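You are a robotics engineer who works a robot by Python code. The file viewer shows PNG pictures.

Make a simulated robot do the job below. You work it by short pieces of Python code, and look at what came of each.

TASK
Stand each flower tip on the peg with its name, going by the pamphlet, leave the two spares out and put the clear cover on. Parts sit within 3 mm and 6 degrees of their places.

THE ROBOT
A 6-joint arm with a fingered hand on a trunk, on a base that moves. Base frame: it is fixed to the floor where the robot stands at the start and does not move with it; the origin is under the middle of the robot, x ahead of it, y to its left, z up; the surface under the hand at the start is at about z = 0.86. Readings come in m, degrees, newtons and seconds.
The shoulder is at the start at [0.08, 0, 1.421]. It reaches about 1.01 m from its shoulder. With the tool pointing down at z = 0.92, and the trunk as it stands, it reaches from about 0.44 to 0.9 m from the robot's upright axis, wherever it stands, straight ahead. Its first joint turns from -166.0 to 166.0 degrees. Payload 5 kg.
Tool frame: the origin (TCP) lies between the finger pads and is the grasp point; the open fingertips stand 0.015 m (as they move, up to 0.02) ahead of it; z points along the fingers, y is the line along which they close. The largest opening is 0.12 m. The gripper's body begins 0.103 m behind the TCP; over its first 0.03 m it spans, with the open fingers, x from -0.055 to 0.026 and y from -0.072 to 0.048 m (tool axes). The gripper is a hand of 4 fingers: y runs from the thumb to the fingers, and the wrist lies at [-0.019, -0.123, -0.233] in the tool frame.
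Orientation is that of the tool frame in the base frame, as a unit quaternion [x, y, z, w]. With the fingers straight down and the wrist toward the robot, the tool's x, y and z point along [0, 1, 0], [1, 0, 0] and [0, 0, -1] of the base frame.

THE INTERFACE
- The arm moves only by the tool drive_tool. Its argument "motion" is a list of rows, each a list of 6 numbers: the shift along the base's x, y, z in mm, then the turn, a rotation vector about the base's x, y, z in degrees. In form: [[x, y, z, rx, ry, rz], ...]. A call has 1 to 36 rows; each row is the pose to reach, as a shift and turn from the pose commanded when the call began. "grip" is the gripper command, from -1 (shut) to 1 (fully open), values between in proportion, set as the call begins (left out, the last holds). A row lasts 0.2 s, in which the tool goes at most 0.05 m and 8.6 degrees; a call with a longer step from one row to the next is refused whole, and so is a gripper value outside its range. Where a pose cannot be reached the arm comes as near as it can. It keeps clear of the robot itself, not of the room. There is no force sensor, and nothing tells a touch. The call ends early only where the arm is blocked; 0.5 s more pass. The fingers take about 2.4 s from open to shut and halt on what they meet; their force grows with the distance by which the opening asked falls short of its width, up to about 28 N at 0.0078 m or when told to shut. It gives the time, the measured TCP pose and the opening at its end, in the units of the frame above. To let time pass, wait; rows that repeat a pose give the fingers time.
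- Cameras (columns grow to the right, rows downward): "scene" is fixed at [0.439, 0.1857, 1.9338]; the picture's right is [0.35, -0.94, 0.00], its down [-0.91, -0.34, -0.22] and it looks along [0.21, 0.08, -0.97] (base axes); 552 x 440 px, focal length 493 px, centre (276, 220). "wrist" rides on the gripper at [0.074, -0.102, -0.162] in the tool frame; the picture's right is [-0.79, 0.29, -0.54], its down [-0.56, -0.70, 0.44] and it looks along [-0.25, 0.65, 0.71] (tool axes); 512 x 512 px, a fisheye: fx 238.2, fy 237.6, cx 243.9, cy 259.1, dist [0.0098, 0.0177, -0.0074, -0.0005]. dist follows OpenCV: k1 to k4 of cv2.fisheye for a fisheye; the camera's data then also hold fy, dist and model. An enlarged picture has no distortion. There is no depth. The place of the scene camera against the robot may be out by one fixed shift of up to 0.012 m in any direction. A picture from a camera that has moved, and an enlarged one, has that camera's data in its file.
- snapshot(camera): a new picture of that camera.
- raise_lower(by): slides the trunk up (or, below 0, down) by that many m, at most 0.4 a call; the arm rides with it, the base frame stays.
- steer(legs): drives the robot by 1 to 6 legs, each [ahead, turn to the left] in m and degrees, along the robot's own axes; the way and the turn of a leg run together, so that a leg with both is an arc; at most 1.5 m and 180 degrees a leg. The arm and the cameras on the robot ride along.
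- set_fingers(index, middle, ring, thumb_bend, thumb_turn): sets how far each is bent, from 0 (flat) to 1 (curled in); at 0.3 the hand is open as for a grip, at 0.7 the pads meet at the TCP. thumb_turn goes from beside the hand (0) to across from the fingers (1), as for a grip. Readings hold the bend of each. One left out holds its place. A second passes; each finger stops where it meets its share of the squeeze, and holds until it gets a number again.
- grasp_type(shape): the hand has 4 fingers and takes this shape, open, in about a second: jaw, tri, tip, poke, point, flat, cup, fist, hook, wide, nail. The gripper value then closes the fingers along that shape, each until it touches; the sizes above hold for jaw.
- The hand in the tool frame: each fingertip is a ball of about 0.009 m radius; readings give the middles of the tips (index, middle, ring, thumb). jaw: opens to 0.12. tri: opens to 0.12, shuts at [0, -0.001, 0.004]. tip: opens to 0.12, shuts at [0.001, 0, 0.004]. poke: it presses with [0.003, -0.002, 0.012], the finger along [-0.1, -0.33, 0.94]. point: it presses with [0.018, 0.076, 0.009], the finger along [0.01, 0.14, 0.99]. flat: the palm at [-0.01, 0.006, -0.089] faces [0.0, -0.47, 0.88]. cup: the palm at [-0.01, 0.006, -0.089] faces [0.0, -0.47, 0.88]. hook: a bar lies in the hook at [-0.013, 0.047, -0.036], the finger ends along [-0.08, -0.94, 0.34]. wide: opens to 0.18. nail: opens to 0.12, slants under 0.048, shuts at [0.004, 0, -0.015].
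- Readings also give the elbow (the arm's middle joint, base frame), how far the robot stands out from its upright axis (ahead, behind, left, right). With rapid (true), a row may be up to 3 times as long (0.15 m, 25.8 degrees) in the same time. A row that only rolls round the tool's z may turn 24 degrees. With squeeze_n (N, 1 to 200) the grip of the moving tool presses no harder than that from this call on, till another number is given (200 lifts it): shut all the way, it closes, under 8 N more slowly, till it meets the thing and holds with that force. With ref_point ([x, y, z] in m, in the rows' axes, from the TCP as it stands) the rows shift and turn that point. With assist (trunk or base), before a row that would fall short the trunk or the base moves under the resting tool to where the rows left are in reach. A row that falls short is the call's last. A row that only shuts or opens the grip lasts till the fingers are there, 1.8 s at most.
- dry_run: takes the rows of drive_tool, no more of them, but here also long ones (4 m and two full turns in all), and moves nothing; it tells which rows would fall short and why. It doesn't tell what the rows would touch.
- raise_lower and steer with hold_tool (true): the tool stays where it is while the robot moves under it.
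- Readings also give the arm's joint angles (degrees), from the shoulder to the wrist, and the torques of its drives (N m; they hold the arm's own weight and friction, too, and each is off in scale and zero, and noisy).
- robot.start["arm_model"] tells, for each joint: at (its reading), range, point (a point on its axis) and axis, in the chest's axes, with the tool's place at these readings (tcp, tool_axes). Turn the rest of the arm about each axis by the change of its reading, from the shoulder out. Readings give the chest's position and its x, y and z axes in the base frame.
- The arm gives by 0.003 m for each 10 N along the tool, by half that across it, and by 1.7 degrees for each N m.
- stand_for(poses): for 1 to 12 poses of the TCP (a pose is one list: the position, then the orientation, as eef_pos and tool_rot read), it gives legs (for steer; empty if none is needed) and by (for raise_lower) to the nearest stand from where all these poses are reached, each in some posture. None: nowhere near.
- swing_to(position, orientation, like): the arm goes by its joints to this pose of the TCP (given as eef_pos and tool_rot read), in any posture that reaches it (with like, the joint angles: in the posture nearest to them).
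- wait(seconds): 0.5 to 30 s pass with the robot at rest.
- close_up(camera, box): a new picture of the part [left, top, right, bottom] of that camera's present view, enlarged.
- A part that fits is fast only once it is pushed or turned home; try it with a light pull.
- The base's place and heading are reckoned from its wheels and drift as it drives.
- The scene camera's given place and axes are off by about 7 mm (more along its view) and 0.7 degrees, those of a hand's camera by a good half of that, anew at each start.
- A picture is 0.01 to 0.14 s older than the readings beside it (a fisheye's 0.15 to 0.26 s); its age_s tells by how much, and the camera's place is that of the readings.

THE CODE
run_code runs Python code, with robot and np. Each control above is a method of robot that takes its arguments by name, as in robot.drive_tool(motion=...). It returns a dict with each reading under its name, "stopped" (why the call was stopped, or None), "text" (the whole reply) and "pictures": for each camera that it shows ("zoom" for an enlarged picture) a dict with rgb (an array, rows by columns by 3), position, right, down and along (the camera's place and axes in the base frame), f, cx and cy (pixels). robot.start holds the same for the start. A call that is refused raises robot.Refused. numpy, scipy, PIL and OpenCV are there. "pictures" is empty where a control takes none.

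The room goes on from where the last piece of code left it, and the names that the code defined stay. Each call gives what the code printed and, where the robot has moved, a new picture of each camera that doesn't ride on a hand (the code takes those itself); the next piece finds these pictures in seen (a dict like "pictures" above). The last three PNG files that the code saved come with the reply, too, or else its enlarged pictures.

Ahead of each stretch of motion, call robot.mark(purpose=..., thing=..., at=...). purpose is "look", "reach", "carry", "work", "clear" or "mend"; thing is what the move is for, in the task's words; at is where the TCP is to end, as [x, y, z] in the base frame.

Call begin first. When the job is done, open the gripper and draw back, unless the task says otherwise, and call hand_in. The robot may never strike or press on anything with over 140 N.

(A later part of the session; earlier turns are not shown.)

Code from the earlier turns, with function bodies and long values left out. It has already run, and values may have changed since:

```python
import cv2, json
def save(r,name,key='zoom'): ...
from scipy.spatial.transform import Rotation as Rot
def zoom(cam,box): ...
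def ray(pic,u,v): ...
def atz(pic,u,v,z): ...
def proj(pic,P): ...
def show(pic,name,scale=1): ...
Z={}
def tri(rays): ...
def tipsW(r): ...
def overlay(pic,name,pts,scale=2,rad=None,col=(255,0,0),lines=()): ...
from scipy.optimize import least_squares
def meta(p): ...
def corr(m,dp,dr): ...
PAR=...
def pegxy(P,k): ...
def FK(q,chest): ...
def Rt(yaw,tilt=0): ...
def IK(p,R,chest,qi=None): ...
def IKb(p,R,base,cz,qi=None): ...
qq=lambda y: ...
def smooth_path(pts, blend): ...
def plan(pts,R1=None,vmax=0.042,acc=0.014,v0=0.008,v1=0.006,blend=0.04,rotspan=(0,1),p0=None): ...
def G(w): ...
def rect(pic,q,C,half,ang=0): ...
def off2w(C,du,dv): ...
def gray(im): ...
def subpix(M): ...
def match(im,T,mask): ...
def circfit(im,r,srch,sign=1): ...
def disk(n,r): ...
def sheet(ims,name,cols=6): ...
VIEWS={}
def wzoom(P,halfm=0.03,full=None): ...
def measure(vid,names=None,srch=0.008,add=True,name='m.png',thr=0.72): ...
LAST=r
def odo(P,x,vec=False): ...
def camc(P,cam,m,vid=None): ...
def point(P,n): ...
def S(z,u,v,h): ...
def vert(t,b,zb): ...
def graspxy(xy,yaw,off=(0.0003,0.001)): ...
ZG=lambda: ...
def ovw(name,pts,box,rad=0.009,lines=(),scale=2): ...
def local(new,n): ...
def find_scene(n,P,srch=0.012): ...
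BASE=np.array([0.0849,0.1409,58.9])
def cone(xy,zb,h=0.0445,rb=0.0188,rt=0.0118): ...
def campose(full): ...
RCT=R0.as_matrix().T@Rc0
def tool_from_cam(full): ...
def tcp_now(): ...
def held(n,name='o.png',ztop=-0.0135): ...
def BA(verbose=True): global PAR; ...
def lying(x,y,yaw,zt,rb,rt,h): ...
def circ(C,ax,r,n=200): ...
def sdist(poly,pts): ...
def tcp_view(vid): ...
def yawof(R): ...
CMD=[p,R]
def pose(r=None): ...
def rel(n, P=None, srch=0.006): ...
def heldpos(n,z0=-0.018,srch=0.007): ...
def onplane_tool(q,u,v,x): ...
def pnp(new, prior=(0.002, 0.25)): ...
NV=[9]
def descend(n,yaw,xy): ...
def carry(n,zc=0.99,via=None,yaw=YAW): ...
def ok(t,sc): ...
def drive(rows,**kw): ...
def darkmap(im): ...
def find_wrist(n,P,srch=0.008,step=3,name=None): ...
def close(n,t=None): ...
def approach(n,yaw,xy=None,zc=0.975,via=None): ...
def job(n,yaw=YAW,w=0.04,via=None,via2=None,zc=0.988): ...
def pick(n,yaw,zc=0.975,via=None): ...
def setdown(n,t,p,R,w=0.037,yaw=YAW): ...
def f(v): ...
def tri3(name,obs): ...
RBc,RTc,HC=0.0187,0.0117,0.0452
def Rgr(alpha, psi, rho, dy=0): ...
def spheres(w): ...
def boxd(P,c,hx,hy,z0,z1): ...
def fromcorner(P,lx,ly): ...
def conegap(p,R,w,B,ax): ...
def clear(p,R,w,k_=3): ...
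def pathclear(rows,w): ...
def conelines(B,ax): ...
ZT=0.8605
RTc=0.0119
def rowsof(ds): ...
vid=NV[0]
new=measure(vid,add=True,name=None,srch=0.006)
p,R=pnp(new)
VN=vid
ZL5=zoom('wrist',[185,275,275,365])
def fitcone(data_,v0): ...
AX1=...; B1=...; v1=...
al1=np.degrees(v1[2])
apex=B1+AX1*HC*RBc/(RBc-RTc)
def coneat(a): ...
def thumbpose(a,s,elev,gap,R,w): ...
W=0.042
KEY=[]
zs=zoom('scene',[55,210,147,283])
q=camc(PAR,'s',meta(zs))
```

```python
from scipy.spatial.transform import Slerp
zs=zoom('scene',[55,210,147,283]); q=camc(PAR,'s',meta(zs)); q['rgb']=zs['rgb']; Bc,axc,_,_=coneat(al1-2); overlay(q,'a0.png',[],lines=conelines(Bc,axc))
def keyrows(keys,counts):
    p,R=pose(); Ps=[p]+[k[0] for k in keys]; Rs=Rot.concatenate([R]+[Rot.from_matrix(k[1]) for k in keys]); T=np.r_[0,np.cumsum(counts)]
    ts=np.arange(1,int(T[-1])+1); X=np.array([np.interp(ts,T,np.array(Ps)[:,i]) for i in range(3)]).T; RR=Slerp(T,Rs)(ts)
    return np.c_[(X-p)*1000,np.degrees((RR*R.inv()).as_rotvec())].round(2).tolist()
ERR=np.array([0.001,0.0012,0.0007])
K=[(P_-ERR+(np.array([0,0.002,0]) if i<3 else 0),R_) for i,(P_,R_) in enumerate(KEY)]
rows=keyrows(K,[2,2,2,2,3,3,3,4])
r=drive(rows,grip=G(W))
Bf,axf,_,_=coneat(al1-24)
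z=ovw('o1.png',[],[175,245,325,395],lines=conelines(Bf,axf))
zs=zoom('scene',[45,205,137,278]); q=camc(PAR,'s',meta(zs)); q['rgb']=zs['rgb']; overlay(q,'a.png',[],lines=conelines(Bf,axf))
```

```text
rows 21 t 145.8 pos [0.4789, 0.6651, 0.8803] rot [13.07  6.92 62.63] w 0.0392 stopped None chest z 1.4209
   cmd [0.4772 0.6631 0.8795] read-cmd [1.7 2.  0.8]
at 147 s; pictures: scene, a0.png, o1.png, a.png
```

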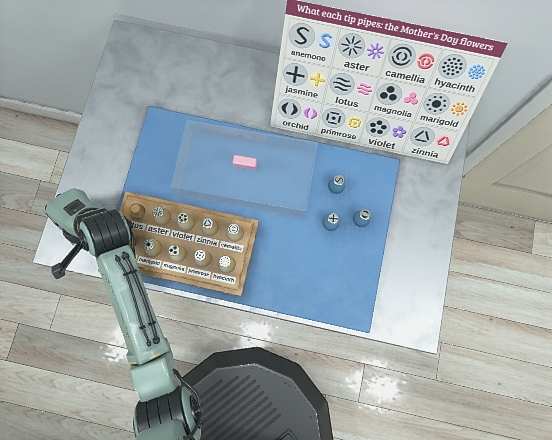

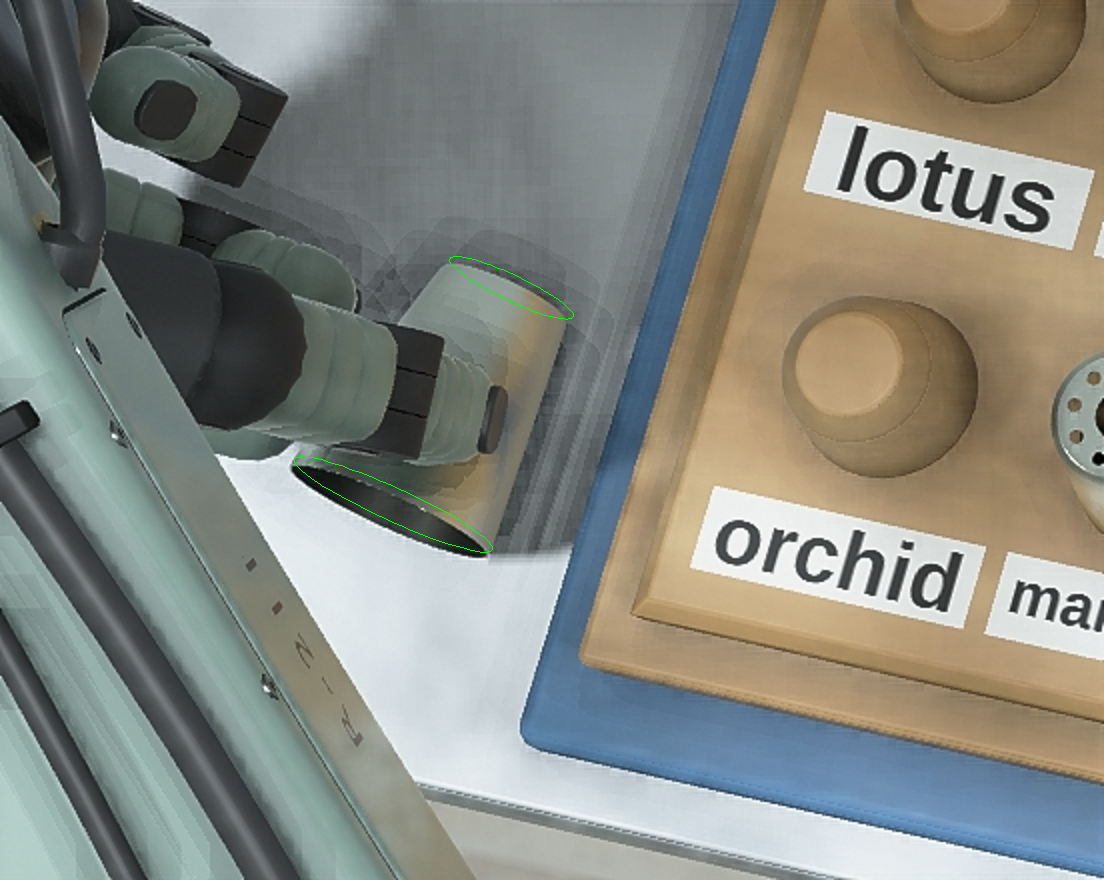

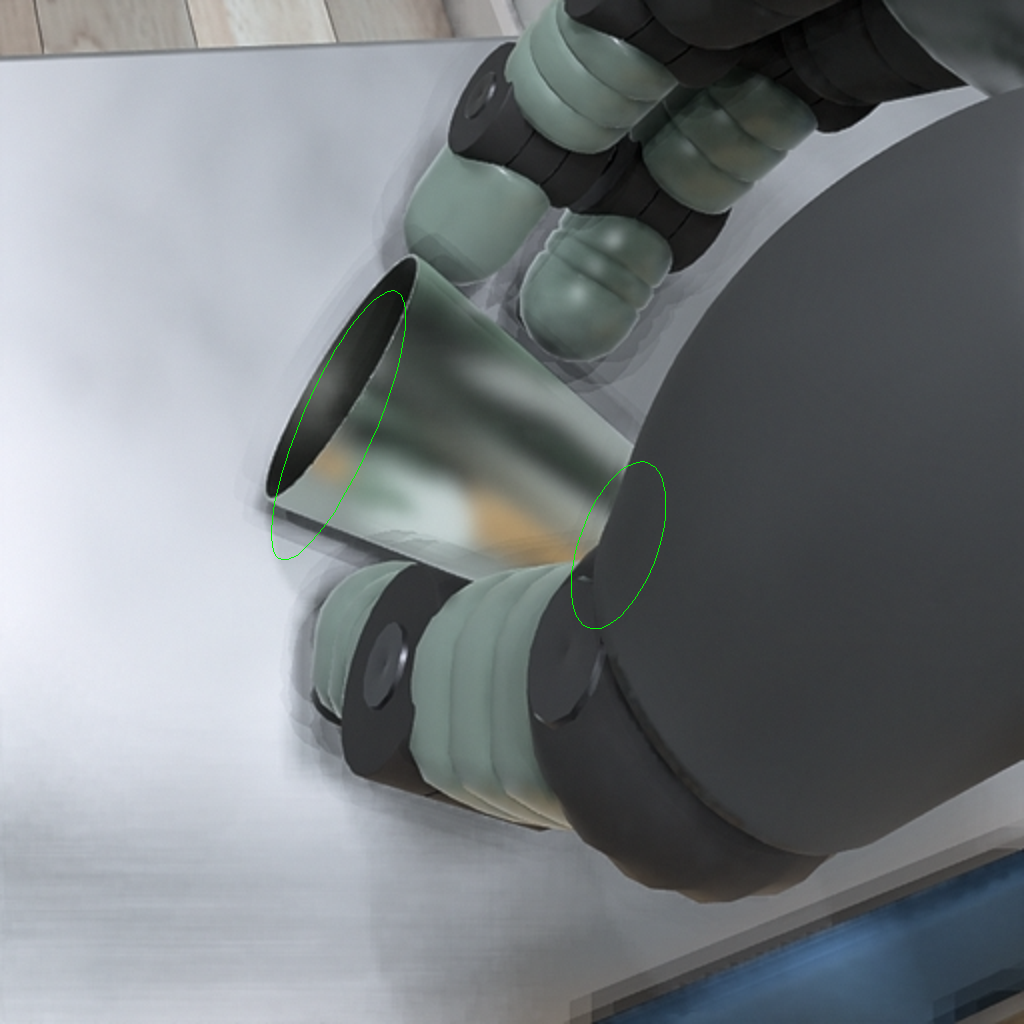

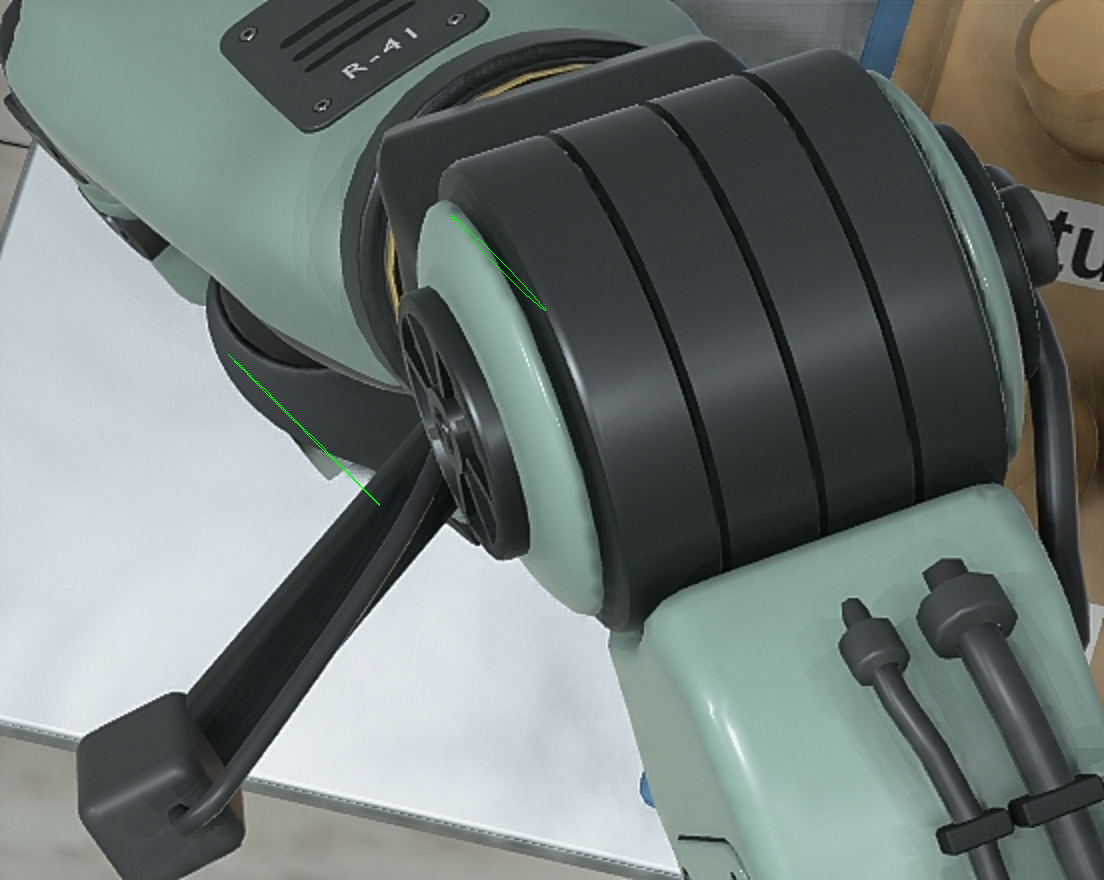

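```python
vid=NV[0]; NV[0]+=1; new=measure(vid,add=True,name=None,srch=0.006); p,R=pnp(new); VO=vid
ZL6=zoom('wrist',[195,265,295,365]); show(ZL6,'b.png',2); show(VIEWS[vid],'w.png',2); print(LAST['fingertips'])
```

```text
L_lotus(0.3,0.1;0.97) L_orchid(-0.1,-0.1;0.96) p_lotus(1.6,-0.1;0.68) p_orchid(-0.1,-0.2;0.73) 
pnp [0.4782 0.6656 0.8785] minus cmd [ 1.   2.4 -1. ] [13.    7.04 62.59] n 4 cost 1.6
[[0.0117, 0.0302, 0.0046], [-0.0109, 0.0298, 0.0052], [-0.0329, -0.008, -0.0649], [-0.0002, -0.0308, 0.0037]]
at 149 s; pictures: b.png, w.png
```

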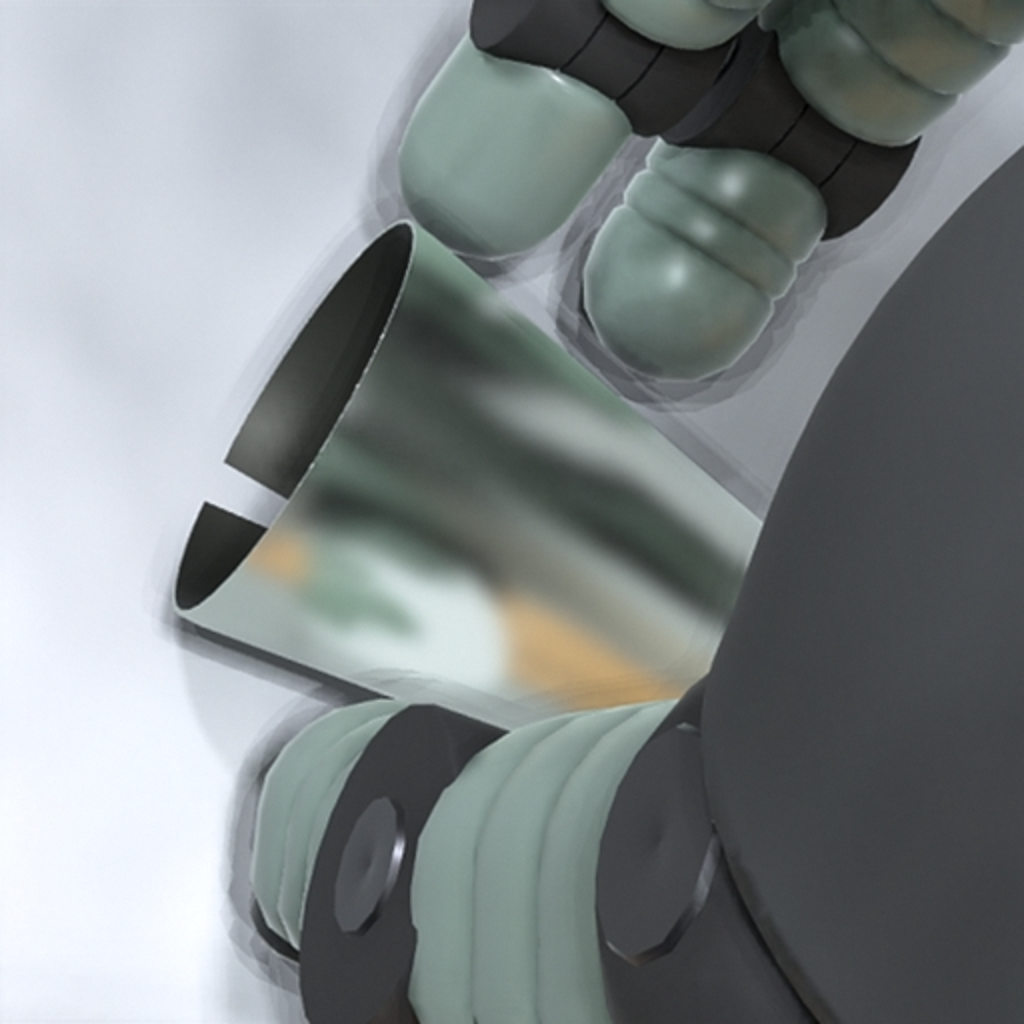

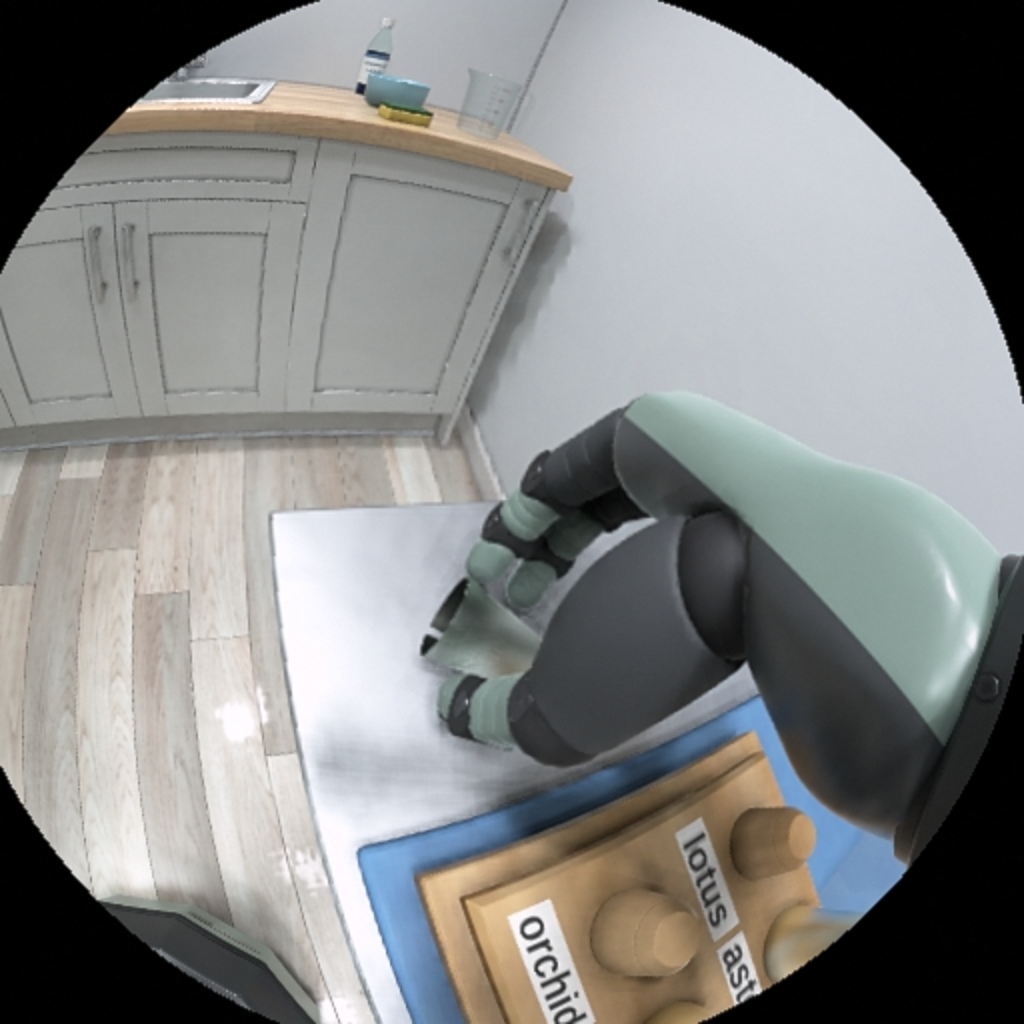

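```python
qE=camc(PAR,'w',meta(ZL6),VO)
ri=[(405,222),(411,262),(385,338),(345,412),(300,481),(250,552),(205,598),(180,608),(176,580),(190,535),(250,415),(300,335),(350,268)]; si=[(450,252),(550,339),(650,426),(750,512),(250,640),(330,673),(390,697)]
v2,B2,AX2=fitcone([(qE,ri,si,1.0)],[Bf[0],Bf[1]+0.005,np.radians(al1-27)])
def f(v):
    B,ax=lying(v[0],v[1],v[2],v[3],RBc,RTc,HC); c1=proj(qE,circ(B,ax,RBc)); c2=proj(qE,circ(B+ax*(HC-0.0006),ax,RTc)); hull=cv2.convexHull(np.r_[c1,c2].astype(np.float32))[:,0]
    return np.r_[sdist(c1,np.array(ri)/2),sdist(hull,np.array(si)/2)]
st=[1e-4,1e-4,2e-3,1e-4]
s=least_squares(f,[*v2,ZT],x_scale=[.001,.001,.02,.001],jac=lambda v:np.array([(f(v+np.eye(4)[i]*d)-f(v-np.eye(4)[i]*d))/(2*d) for i,d in enumerate(st)]).T); print('free z',s.x.round(4),np.sqrt(np.mean(s.fun**2)))
B3,AX3=lying(*s.x,RBc,RTc,HC)
for B_,A_ in((B2,AX2),(B3,AX3)):
    print('in tool',R.inv().apply(B_-p).round(4),R.inv().apply(A_).round(3))
    for w in(0.042,0.026): print(w,{k:(float(v[0]),)+v[1:] for k,v in conegap(p,R.as_matrix(),w,B_,A_).items()})
print(clear(p,R.as_matrix(),0.042))
```

```text
cone [ 0.459   0.6725 -0.5206] -29.8 rms 0.82
free z [ 0.4589  0.6724 -0.5215  0.8608] 0.8086781333322612
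in tool [ 0.0198 -0.0026  0.0044] [-0.994 -0.048 -0.096]
0.042 {'itip': (5.8, 7, -1), 'mtip': (10.4, 29, -5), 'ttip': (1.6, 21, -1)}
0.026 {'itip': (-2.0, 7, -2), 'mtip': (2.6, 29, -6), 'ttip': (-6.3, 21, -2)}
in tool [ 0.0199 -0.0027  0.0041] [-0.994 -0.049 -0.096]
0.042 {'itip': (6.0, 7, -2), 'mtip': (10.6, 29, -5), 'ttip': (1.5, 21, -2)}
0.026 {'itip': (-1.8, 7, -2), 'mtip': (2.8, 29, -7), 'ttip': (-6.5, 21, -3)}
[(2.0, 'mtip', 'table'), (4.4, 'ttip', 'table'), (7.5, 'itip', 'table')]
at 149 s; pictures: none, as the robot has not moved
```

```python
A2=np.degrees(v2[2]); R2=Rgr(A2,13,-1.5,-6); h2=np.array([np.cos(v2[2]),np.sin(v2[2]),0]); c2=np.array([-h2[1],h2[0],0]); Bm=(B2+B3)/2
def resid(P):
    o=[]
    for k in('itip','mtip','ttip'):
        a,r_=spheres(0.0265)[k]; d=P+R2@a-Bm; s_=d@AX2; rad=d-s_*AX2; o.append(((np.linalg.norm(rad)-(RBc+(RTc-RBc)*s_/HC))*0.988-r_,s_,rad[2]))
    return [o[2][0]-(0.6*o[0][0]+0.4*o[1][0]),o[2][1]-0.0165,o[2][2]+0.6*o[0][2]+0.4*o[1][2]]
P2=least_squares(resid,p,x_scale=0.001).x; print(P2.round(4),{k:(float(v[0]),)+v[1:] for k,v in conegap(P2,R2,0.0265,Bm,AX2).items()},clear(P2,R2,0.042))
ERR=p-CMD[0]; ERR[2]=0.5*ERR[2]; print(ERR)
r=drive(keyrows([(P2-ERR,R2)],[3]))
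r=drive([[0]*6],grip=G(0.0258),squeeze_n=7); print(r['fingertips'])
z=ovw('o1.png',[],[175,245,325,395],lines=conelines(Bm,AX2))
```

```text
[0.4756 0.6625 0.8799] {'itip': (-3.5, 10, 1), 'mtip': (-2.4, 32, -4), 'ttip': (-3.1, 16, 1)} [(3.3, 'mtip', 'table'), (6.1, 'ttip', 'table'), (8.4, 'itip', 'table')]
[ 0.00097888  0.00243057 -0.00051522]
rows 3 t 150.0 pos [0.4751, 0.6617, 0.8807] rot [12.05  5.82 54.02] w 0.0392 stopped None chest z 1.4209
   cmd [0.4746 0.6601 0.8804] read-cmd [0.5 1.6 0.3]
rows 1 t 151.1 pos [0.475, 0.6614, 0.8806] rot [12.05  5.82 54.02] w 0.0295 stopped None chest z 1.4209
   cmd [0.4746 0.6601 0.8804] read-cmd [0.4 1.3 0.2]
[[0.012, 0.0251, 0.0048], [-0.0107, 0.0243, 0.004], [-0.0328, -0.0083, -0.07], [-0.0003, -0.0228, 0.0036]]
at 151 s; pictures: scene, o1.png
```

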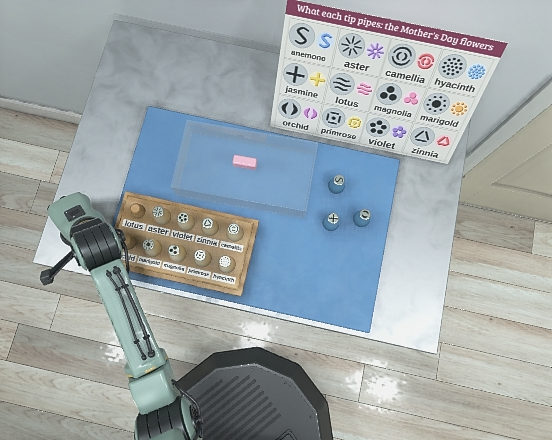

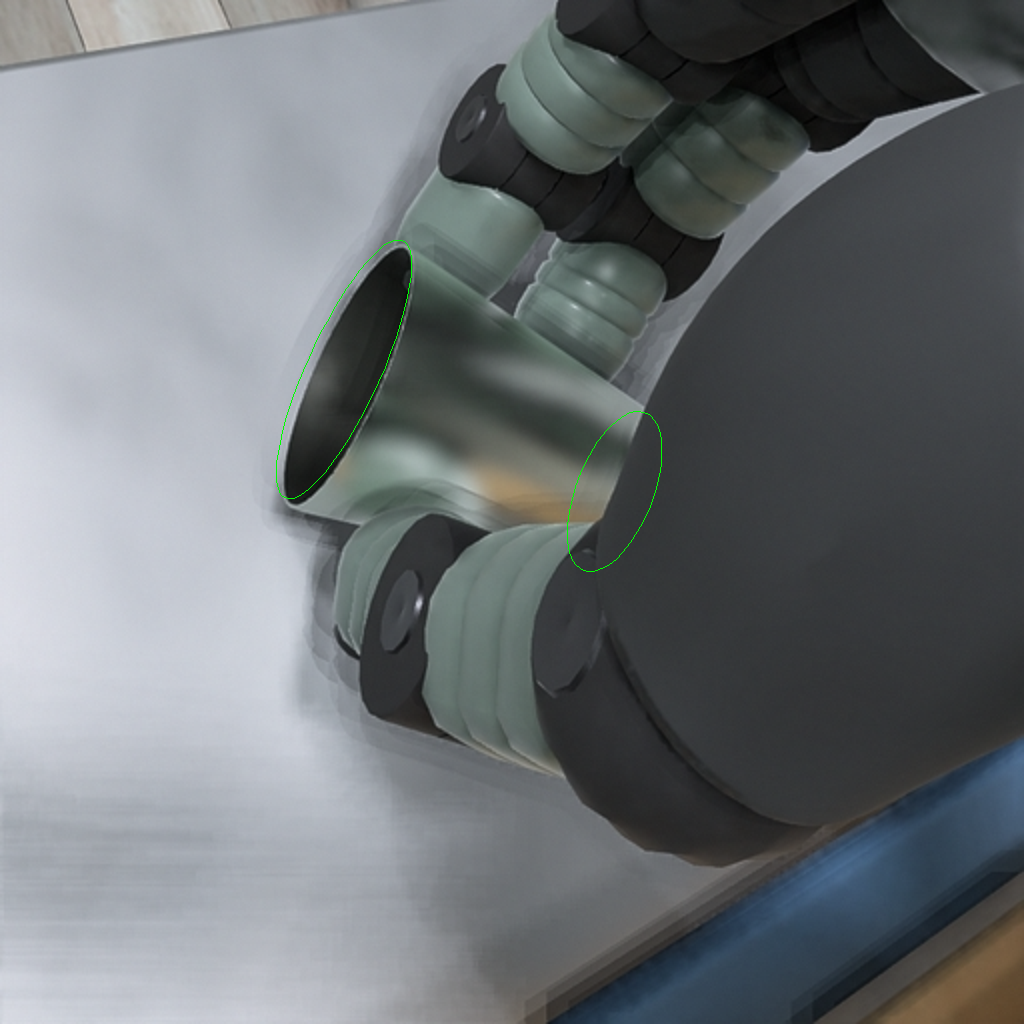

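```python
def fit_held(zz,ri,si,B0t,A0t):
    # cone pose in the tool frame from rim and outline points
    q=camc(PAR,'w',meta(zz)); Rc=np.c_[zz['right'],zz['down'],zz['along']]; Rm=Rot.from_matrix(Rc@RCT.T); pp=np.array(zz['position'])-Rm.apply([0.074,-0.102,-0.162])
    e1=np.cross(A0t,[0,1,0]); e1/=np.linalg.norm(e1); e2=np.cross(A0t,e1)
    def mk(v): a=A0t+v[3]*e1+v[4]*e2; return v[:3],a/np.linalg.norm(a)
    def f(v):
        b,a=mk(v); B=pp+Rm.apply(b); ax=Rm.apply(a); c1=proj(q,circ(B,ax,RBc)); c2=proj(q,circ(B+ax*(HC-0.0006),ax,RTc)); hull=cv2.convexHull(np.r_[c1,c2].astype(np.float32))[:,0]
        return np.r_[sdist(c1,np.array(ri)/2),sdist(hull,np.array(si)/2)]
    st=[1e-4]*3+[2e-3]*2
    s=least_squares(f,[*B0t,0,0],x_scale=[.001]*3+[.02]*2,jac=lambda v:np.array([(f(v+np.eye(5)[i]*d)-f(v-np.eye(5)[i]*d))/(2*d) for i,d in enumerate(st)]).T)
    b,a=mk(s.x); print('held cone',b.round(4),a.round(3),'rms',np.sqrt(np.mean(s.fun**2)).round(2)); return b,a
Bt=R2.T@(Bm-P2); At=R2.T@AX2; print(Bt,At)
def standup(Bt,At,xy,lean=9,n=13,h0=0.005):
    keys=[]; R0=CMD[1].as_matrix(); a=R0@At; axis=np.cross(a,[0,0,1.]); axis/=np.linalg.norm(axis); tot=np.degrees(np.arccos(a[2]))-lean
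    for i in range(1,n+1):
        u=i/n; u=0.35*u+0.65*(u*u*(3-2*u)) if False else u
        Rk=Rot.from_rotvec(axis*np.radians(tot*u)).as_matrix()@R0; ak=Rk@At; bk=Rk@Bt
        low=min(circ(bk,ak,RBc)[:,2].min(),circ(bk+ak*HC,ak,RTc)[:,2].min()); keys.append((np.r_[xy,ZT-low+h0],Rk))
    return keys
for P_,R_ in standup(Bt,At,P2[:2],h0=0)[::2]: print(P_.round(4),clear(P_,R_,0.028),IKb(P_,R_,BASE,1.42)[0].round(0))
r=drive([[0,0,2,0,0,0],[0,0,5,0,0,0]]); print(r['fingertips'])
z=ovw('o1.png',[],[175,245,325,395]); ZH=zoom('wrist',[195,265,295,365]); show(ZH,'b.png',2)
```

```text
[ 0.01866905 -0.001594    0.00512353] [-0.99192697  0.10033997 -0.07754205]
[0.4756 0.6625 0.8823] [(7.2, 'mtip', 'table'), (8.1, 'ttip', 'table'), (9.6, 'itip', 'table')] [ 13.  11.   0.  99.  10. -73.  -6.]
[0.4756 0.6625 0.8864] [(11.5, 'itip', 'table'), (11.7, 'ttip', 'table'), (14.4, 'mtip', 'table')] [  6.  10.   0. 101.  -5. -72.  -4.]
[0.4756 0.6625 0.8889] [(12.2, 'itip', 'table'), (13.9, 'ttip', 'table'), (20.3, 'mtip', 'table')] [ -1.   9.   0. 101. -21. -70.  -2.]
[0.4756 0.6625 0.8899] [(11.6, 'itip', 'table'), (14.8, 'ttip', 'table'), (19.9, 'idip', 'table')] [ -8.   9.   0.  97. -38. -68.   1.]
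[0.4756 0.6625 0.8891] [(9.9, 'itip', 'table'), (14.2, 'ttip', 'table'), (16.3, 'idip', 'table')] [-13.   9.   0.  91. -54. -67.   6.]
[0.4756 0.6625 0.8867] [(7.0, 'itip', 'table'), (10.9, 'idip', 'table'), (12.2, 'ttip', 'table')] [-17.  11.   0.  81. -70. -67.  12.]
[0.4756 0.6625 0.8828] [(3.2, 'itip', 'table'), (4.2, 'idip', 'table'), (8.9, 'ttip', 'table')] [-20.  13.   0.  68. -86. -69.  19.]
rows 2 t 151.9 pos [0.4761, 0.6626, 0.886] rot [11.97  5.73 54.03] w 0.0294 stopped None chest z 1.4209
   cmd [0.4746 0.6601 0.8854] read-cmd [1.5 2.5 0.6]
[[0.0109, 0.0239, 0.0041], [-0.0112, 0.0234, 0.0048], [-0.0327, -0.006, -0.0767], [-0.0003, -0.0228, 0.0036]]
at 152 s; pictures: scene, o1.png, b.png
```

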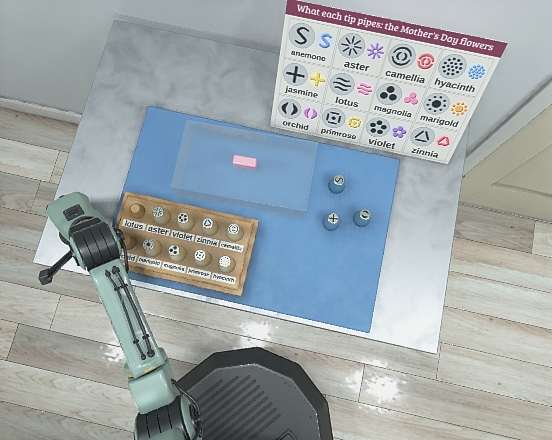

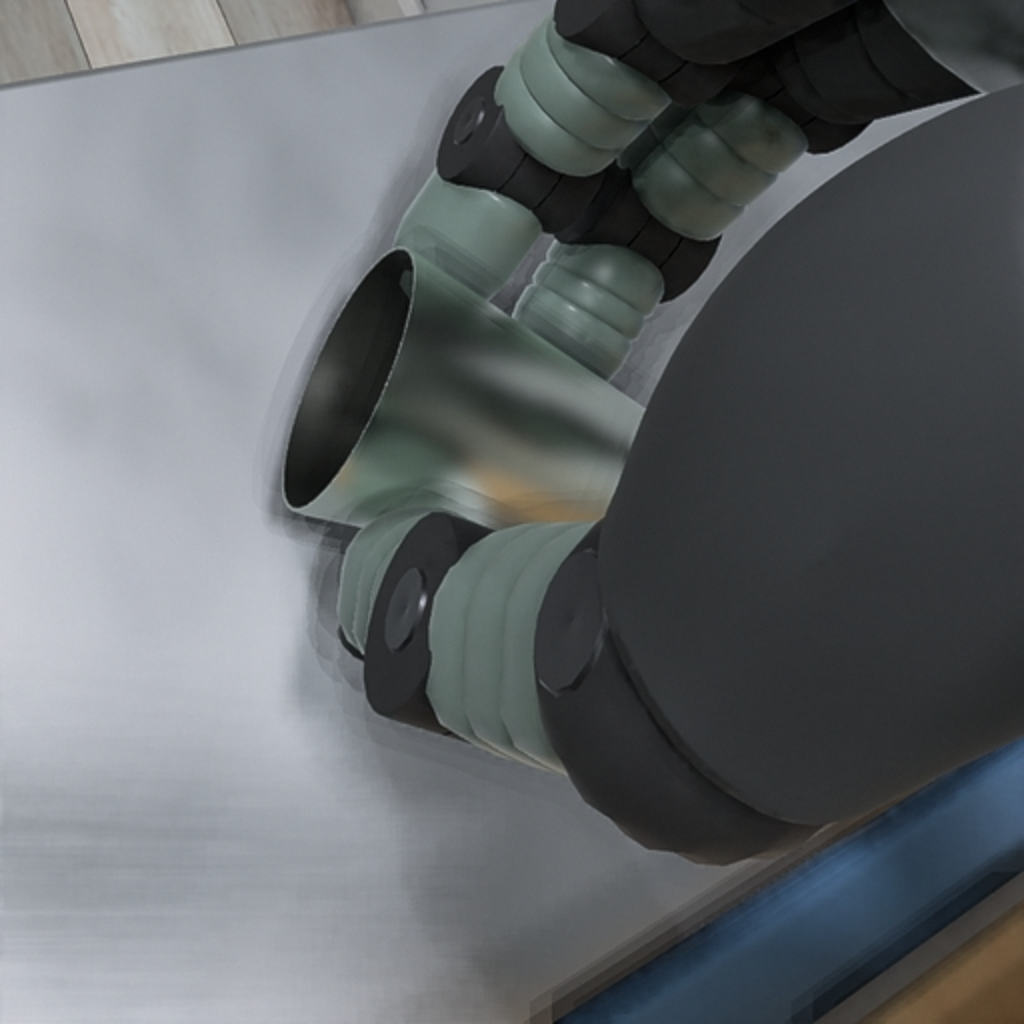

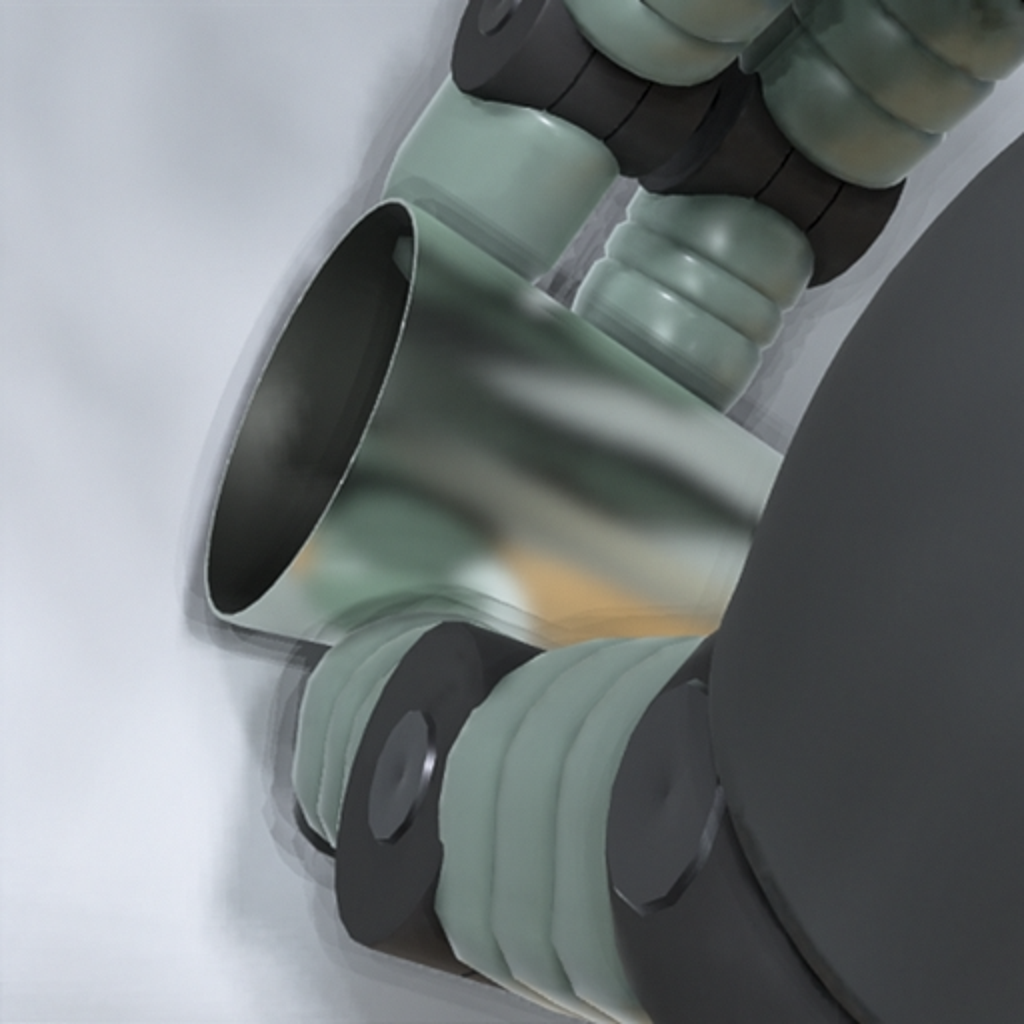

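```python
Bt,At=fit_held(ZH,[(398,200),(414,245),(403,330),(373,420),(335,500),(285,570),(230,615),(208,580),(218,500),(247,413),(290,325),(345,243)],[(450,228),(560,302),(660,369),(770,445),(270,630),(320,642)],Bt,At)
keys=standup(Bt,At,CMD[0][:2],lean=9,n=13,h0=0.004)
for P_,R_ in keys[-1:]: print(P_.round(4),clear(P_,R_,0.028),np.degrees(np.arccos(-R_[2,2])))
rows=keyrows([(k[0]-[0,0,0.0003],k[1]) for k in keys],[1]*13)
r=drive(rows); print(r['fingertips'])
ZH=zoom('wrist',[195,265,295,365]); show(ZH,'b.png',2); show(robot.snapshot(camera='wrist')['pictures']['wrist'],'w.png',2)
show(zoom('scene',[20,195,142,292]),'a.png',2)
```

```text
held cone [ 0.0193 -0.002   0.003 ] [-0.99   0.106 -0.093] rms 1.1
[0.4746 0.6601 0.887 ] [(7.5, 'itip', 'table'), (8.7, 'idip', 'table'), (12.8, 'ttip', 'table')] 75.65502520258525
rows 13 t 155.0 pos [0.4738, 0.6599, 0.8876] rot [-64.9  -44.47  47.36] w 0.0295 stopped None chest z 1.4209
   cmd [0.4746 0.6601 0.8867] read-cmd [-0.8 -0.2  0.9]
[[0.0107, 0.0242, 0.005], [-0.0112, 0.0234, 0.0048], [-0.0327, -0.0048, -0.0785], [0.0005, -0.0229, 0.0024]]
at 155 s; pictures: scene, b.png, w.png, a.png
```

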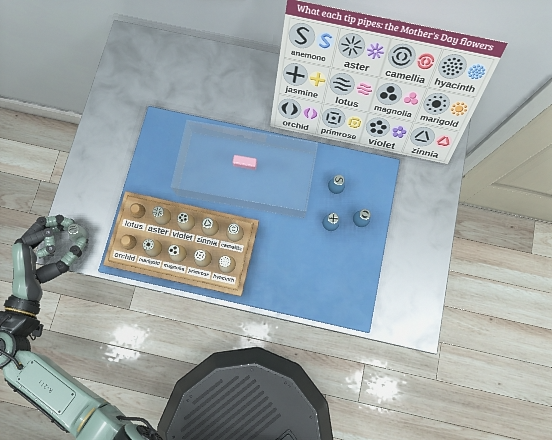

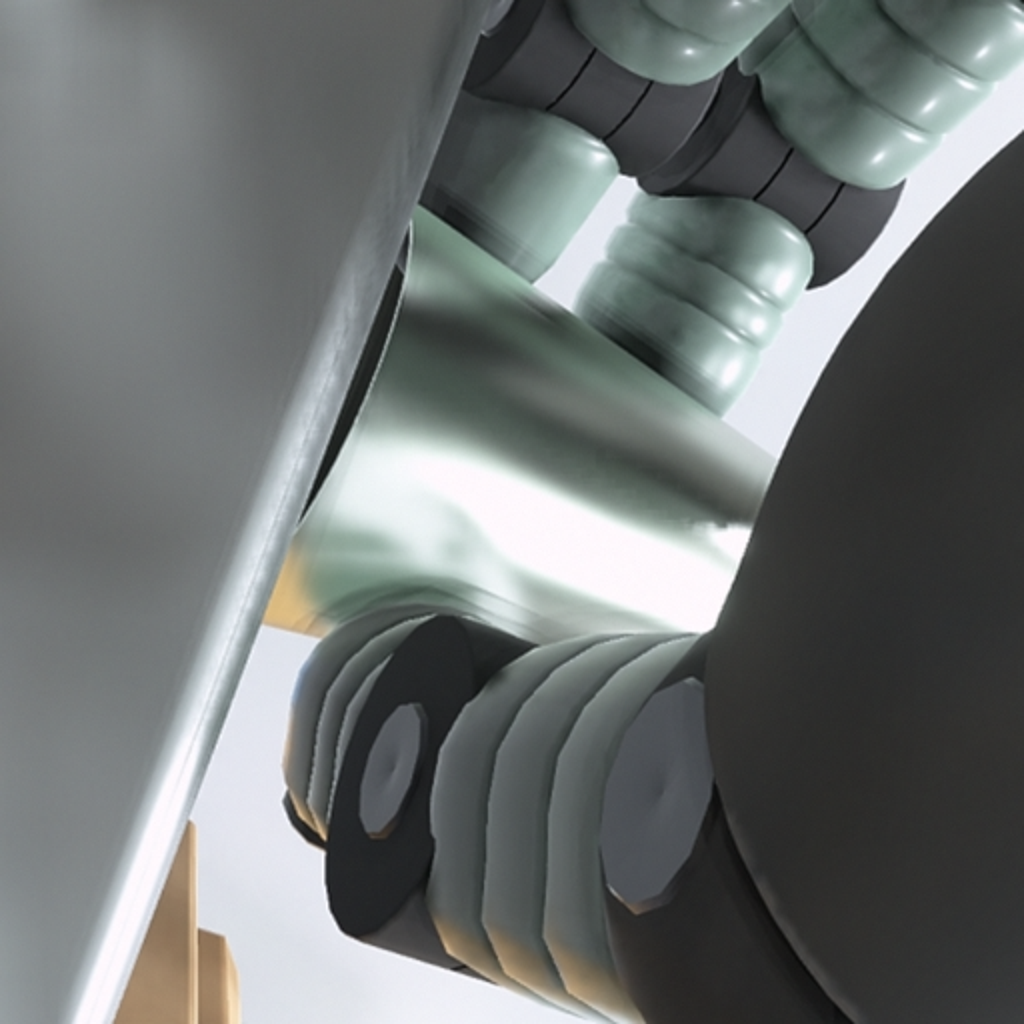

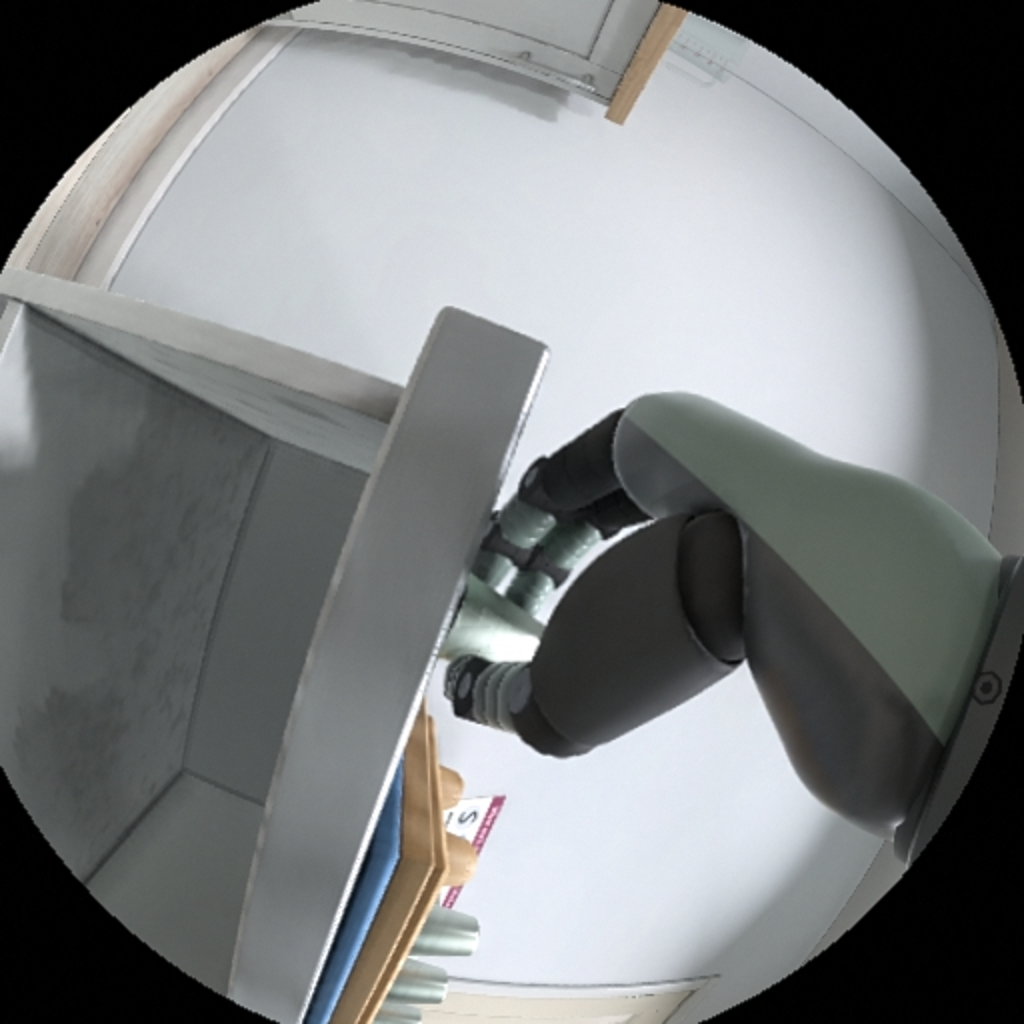

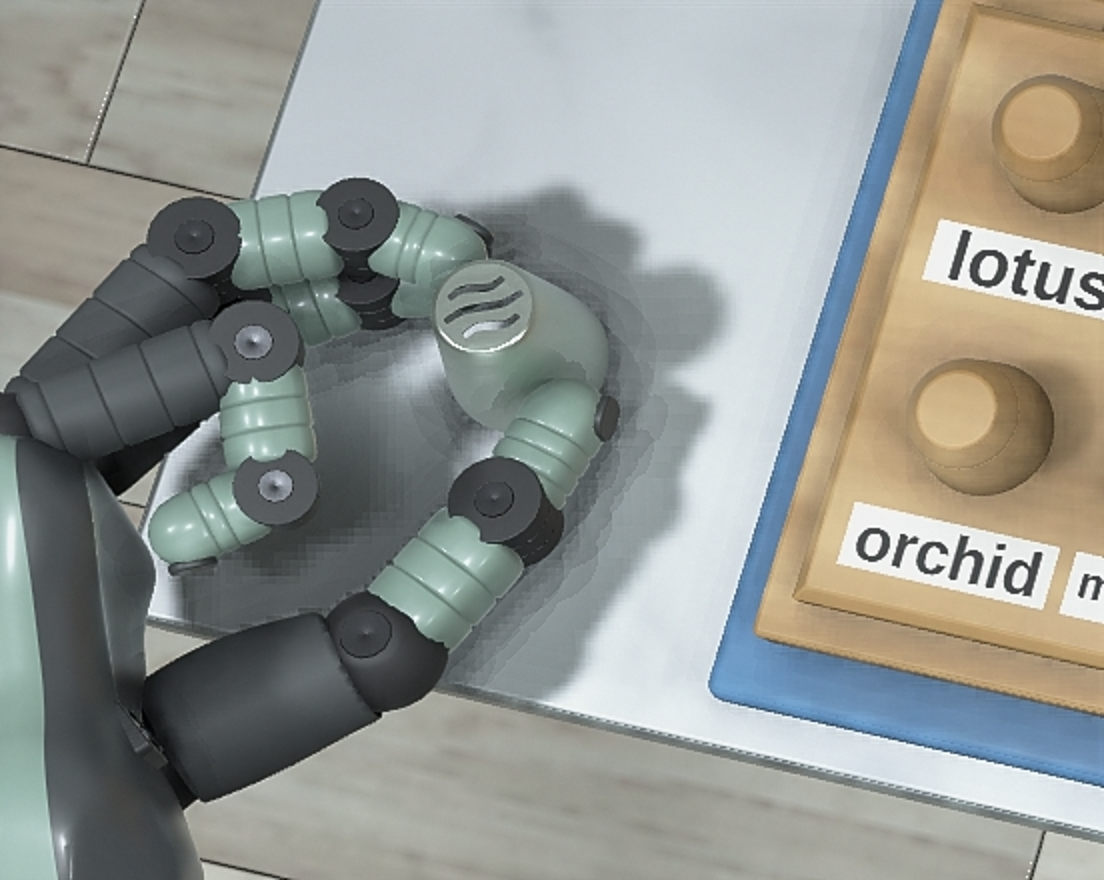

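```python
r=drive([[0,0,-2.5,0,0,0],[0,0,-4.2,0,0,0]])
r=drive([[0]*6],grip=G(0.054))
zs=zoom('scene',[30,200,122,273]); show(zs,'a.png',2)
ZH=zoom('wrist',[195,265,295,365]); show(ZH,'b.png',2)
```

```text
rows 2 t 155.6 pos [0.4752, 0.6602, 0.883] rot [-64.84 -44.22  47.56] w 0.0295 stopped None chest z 1.4209
   cmd [0.4746 0.6601 0.8825] read-cmd [0.6 0.1 0.5]
rows 1 t 157.2 pos [0.4752, 0.6601, 0.883] rot [-64.84 -44.22  47.56] w 0.0538 stopped None chest z 1.4209
   cmd [0.4746 0.6601 0.8825] read-cmd [0.6 0.  0.5]
at 157 s; pictures: scene, a.png, b.png
```

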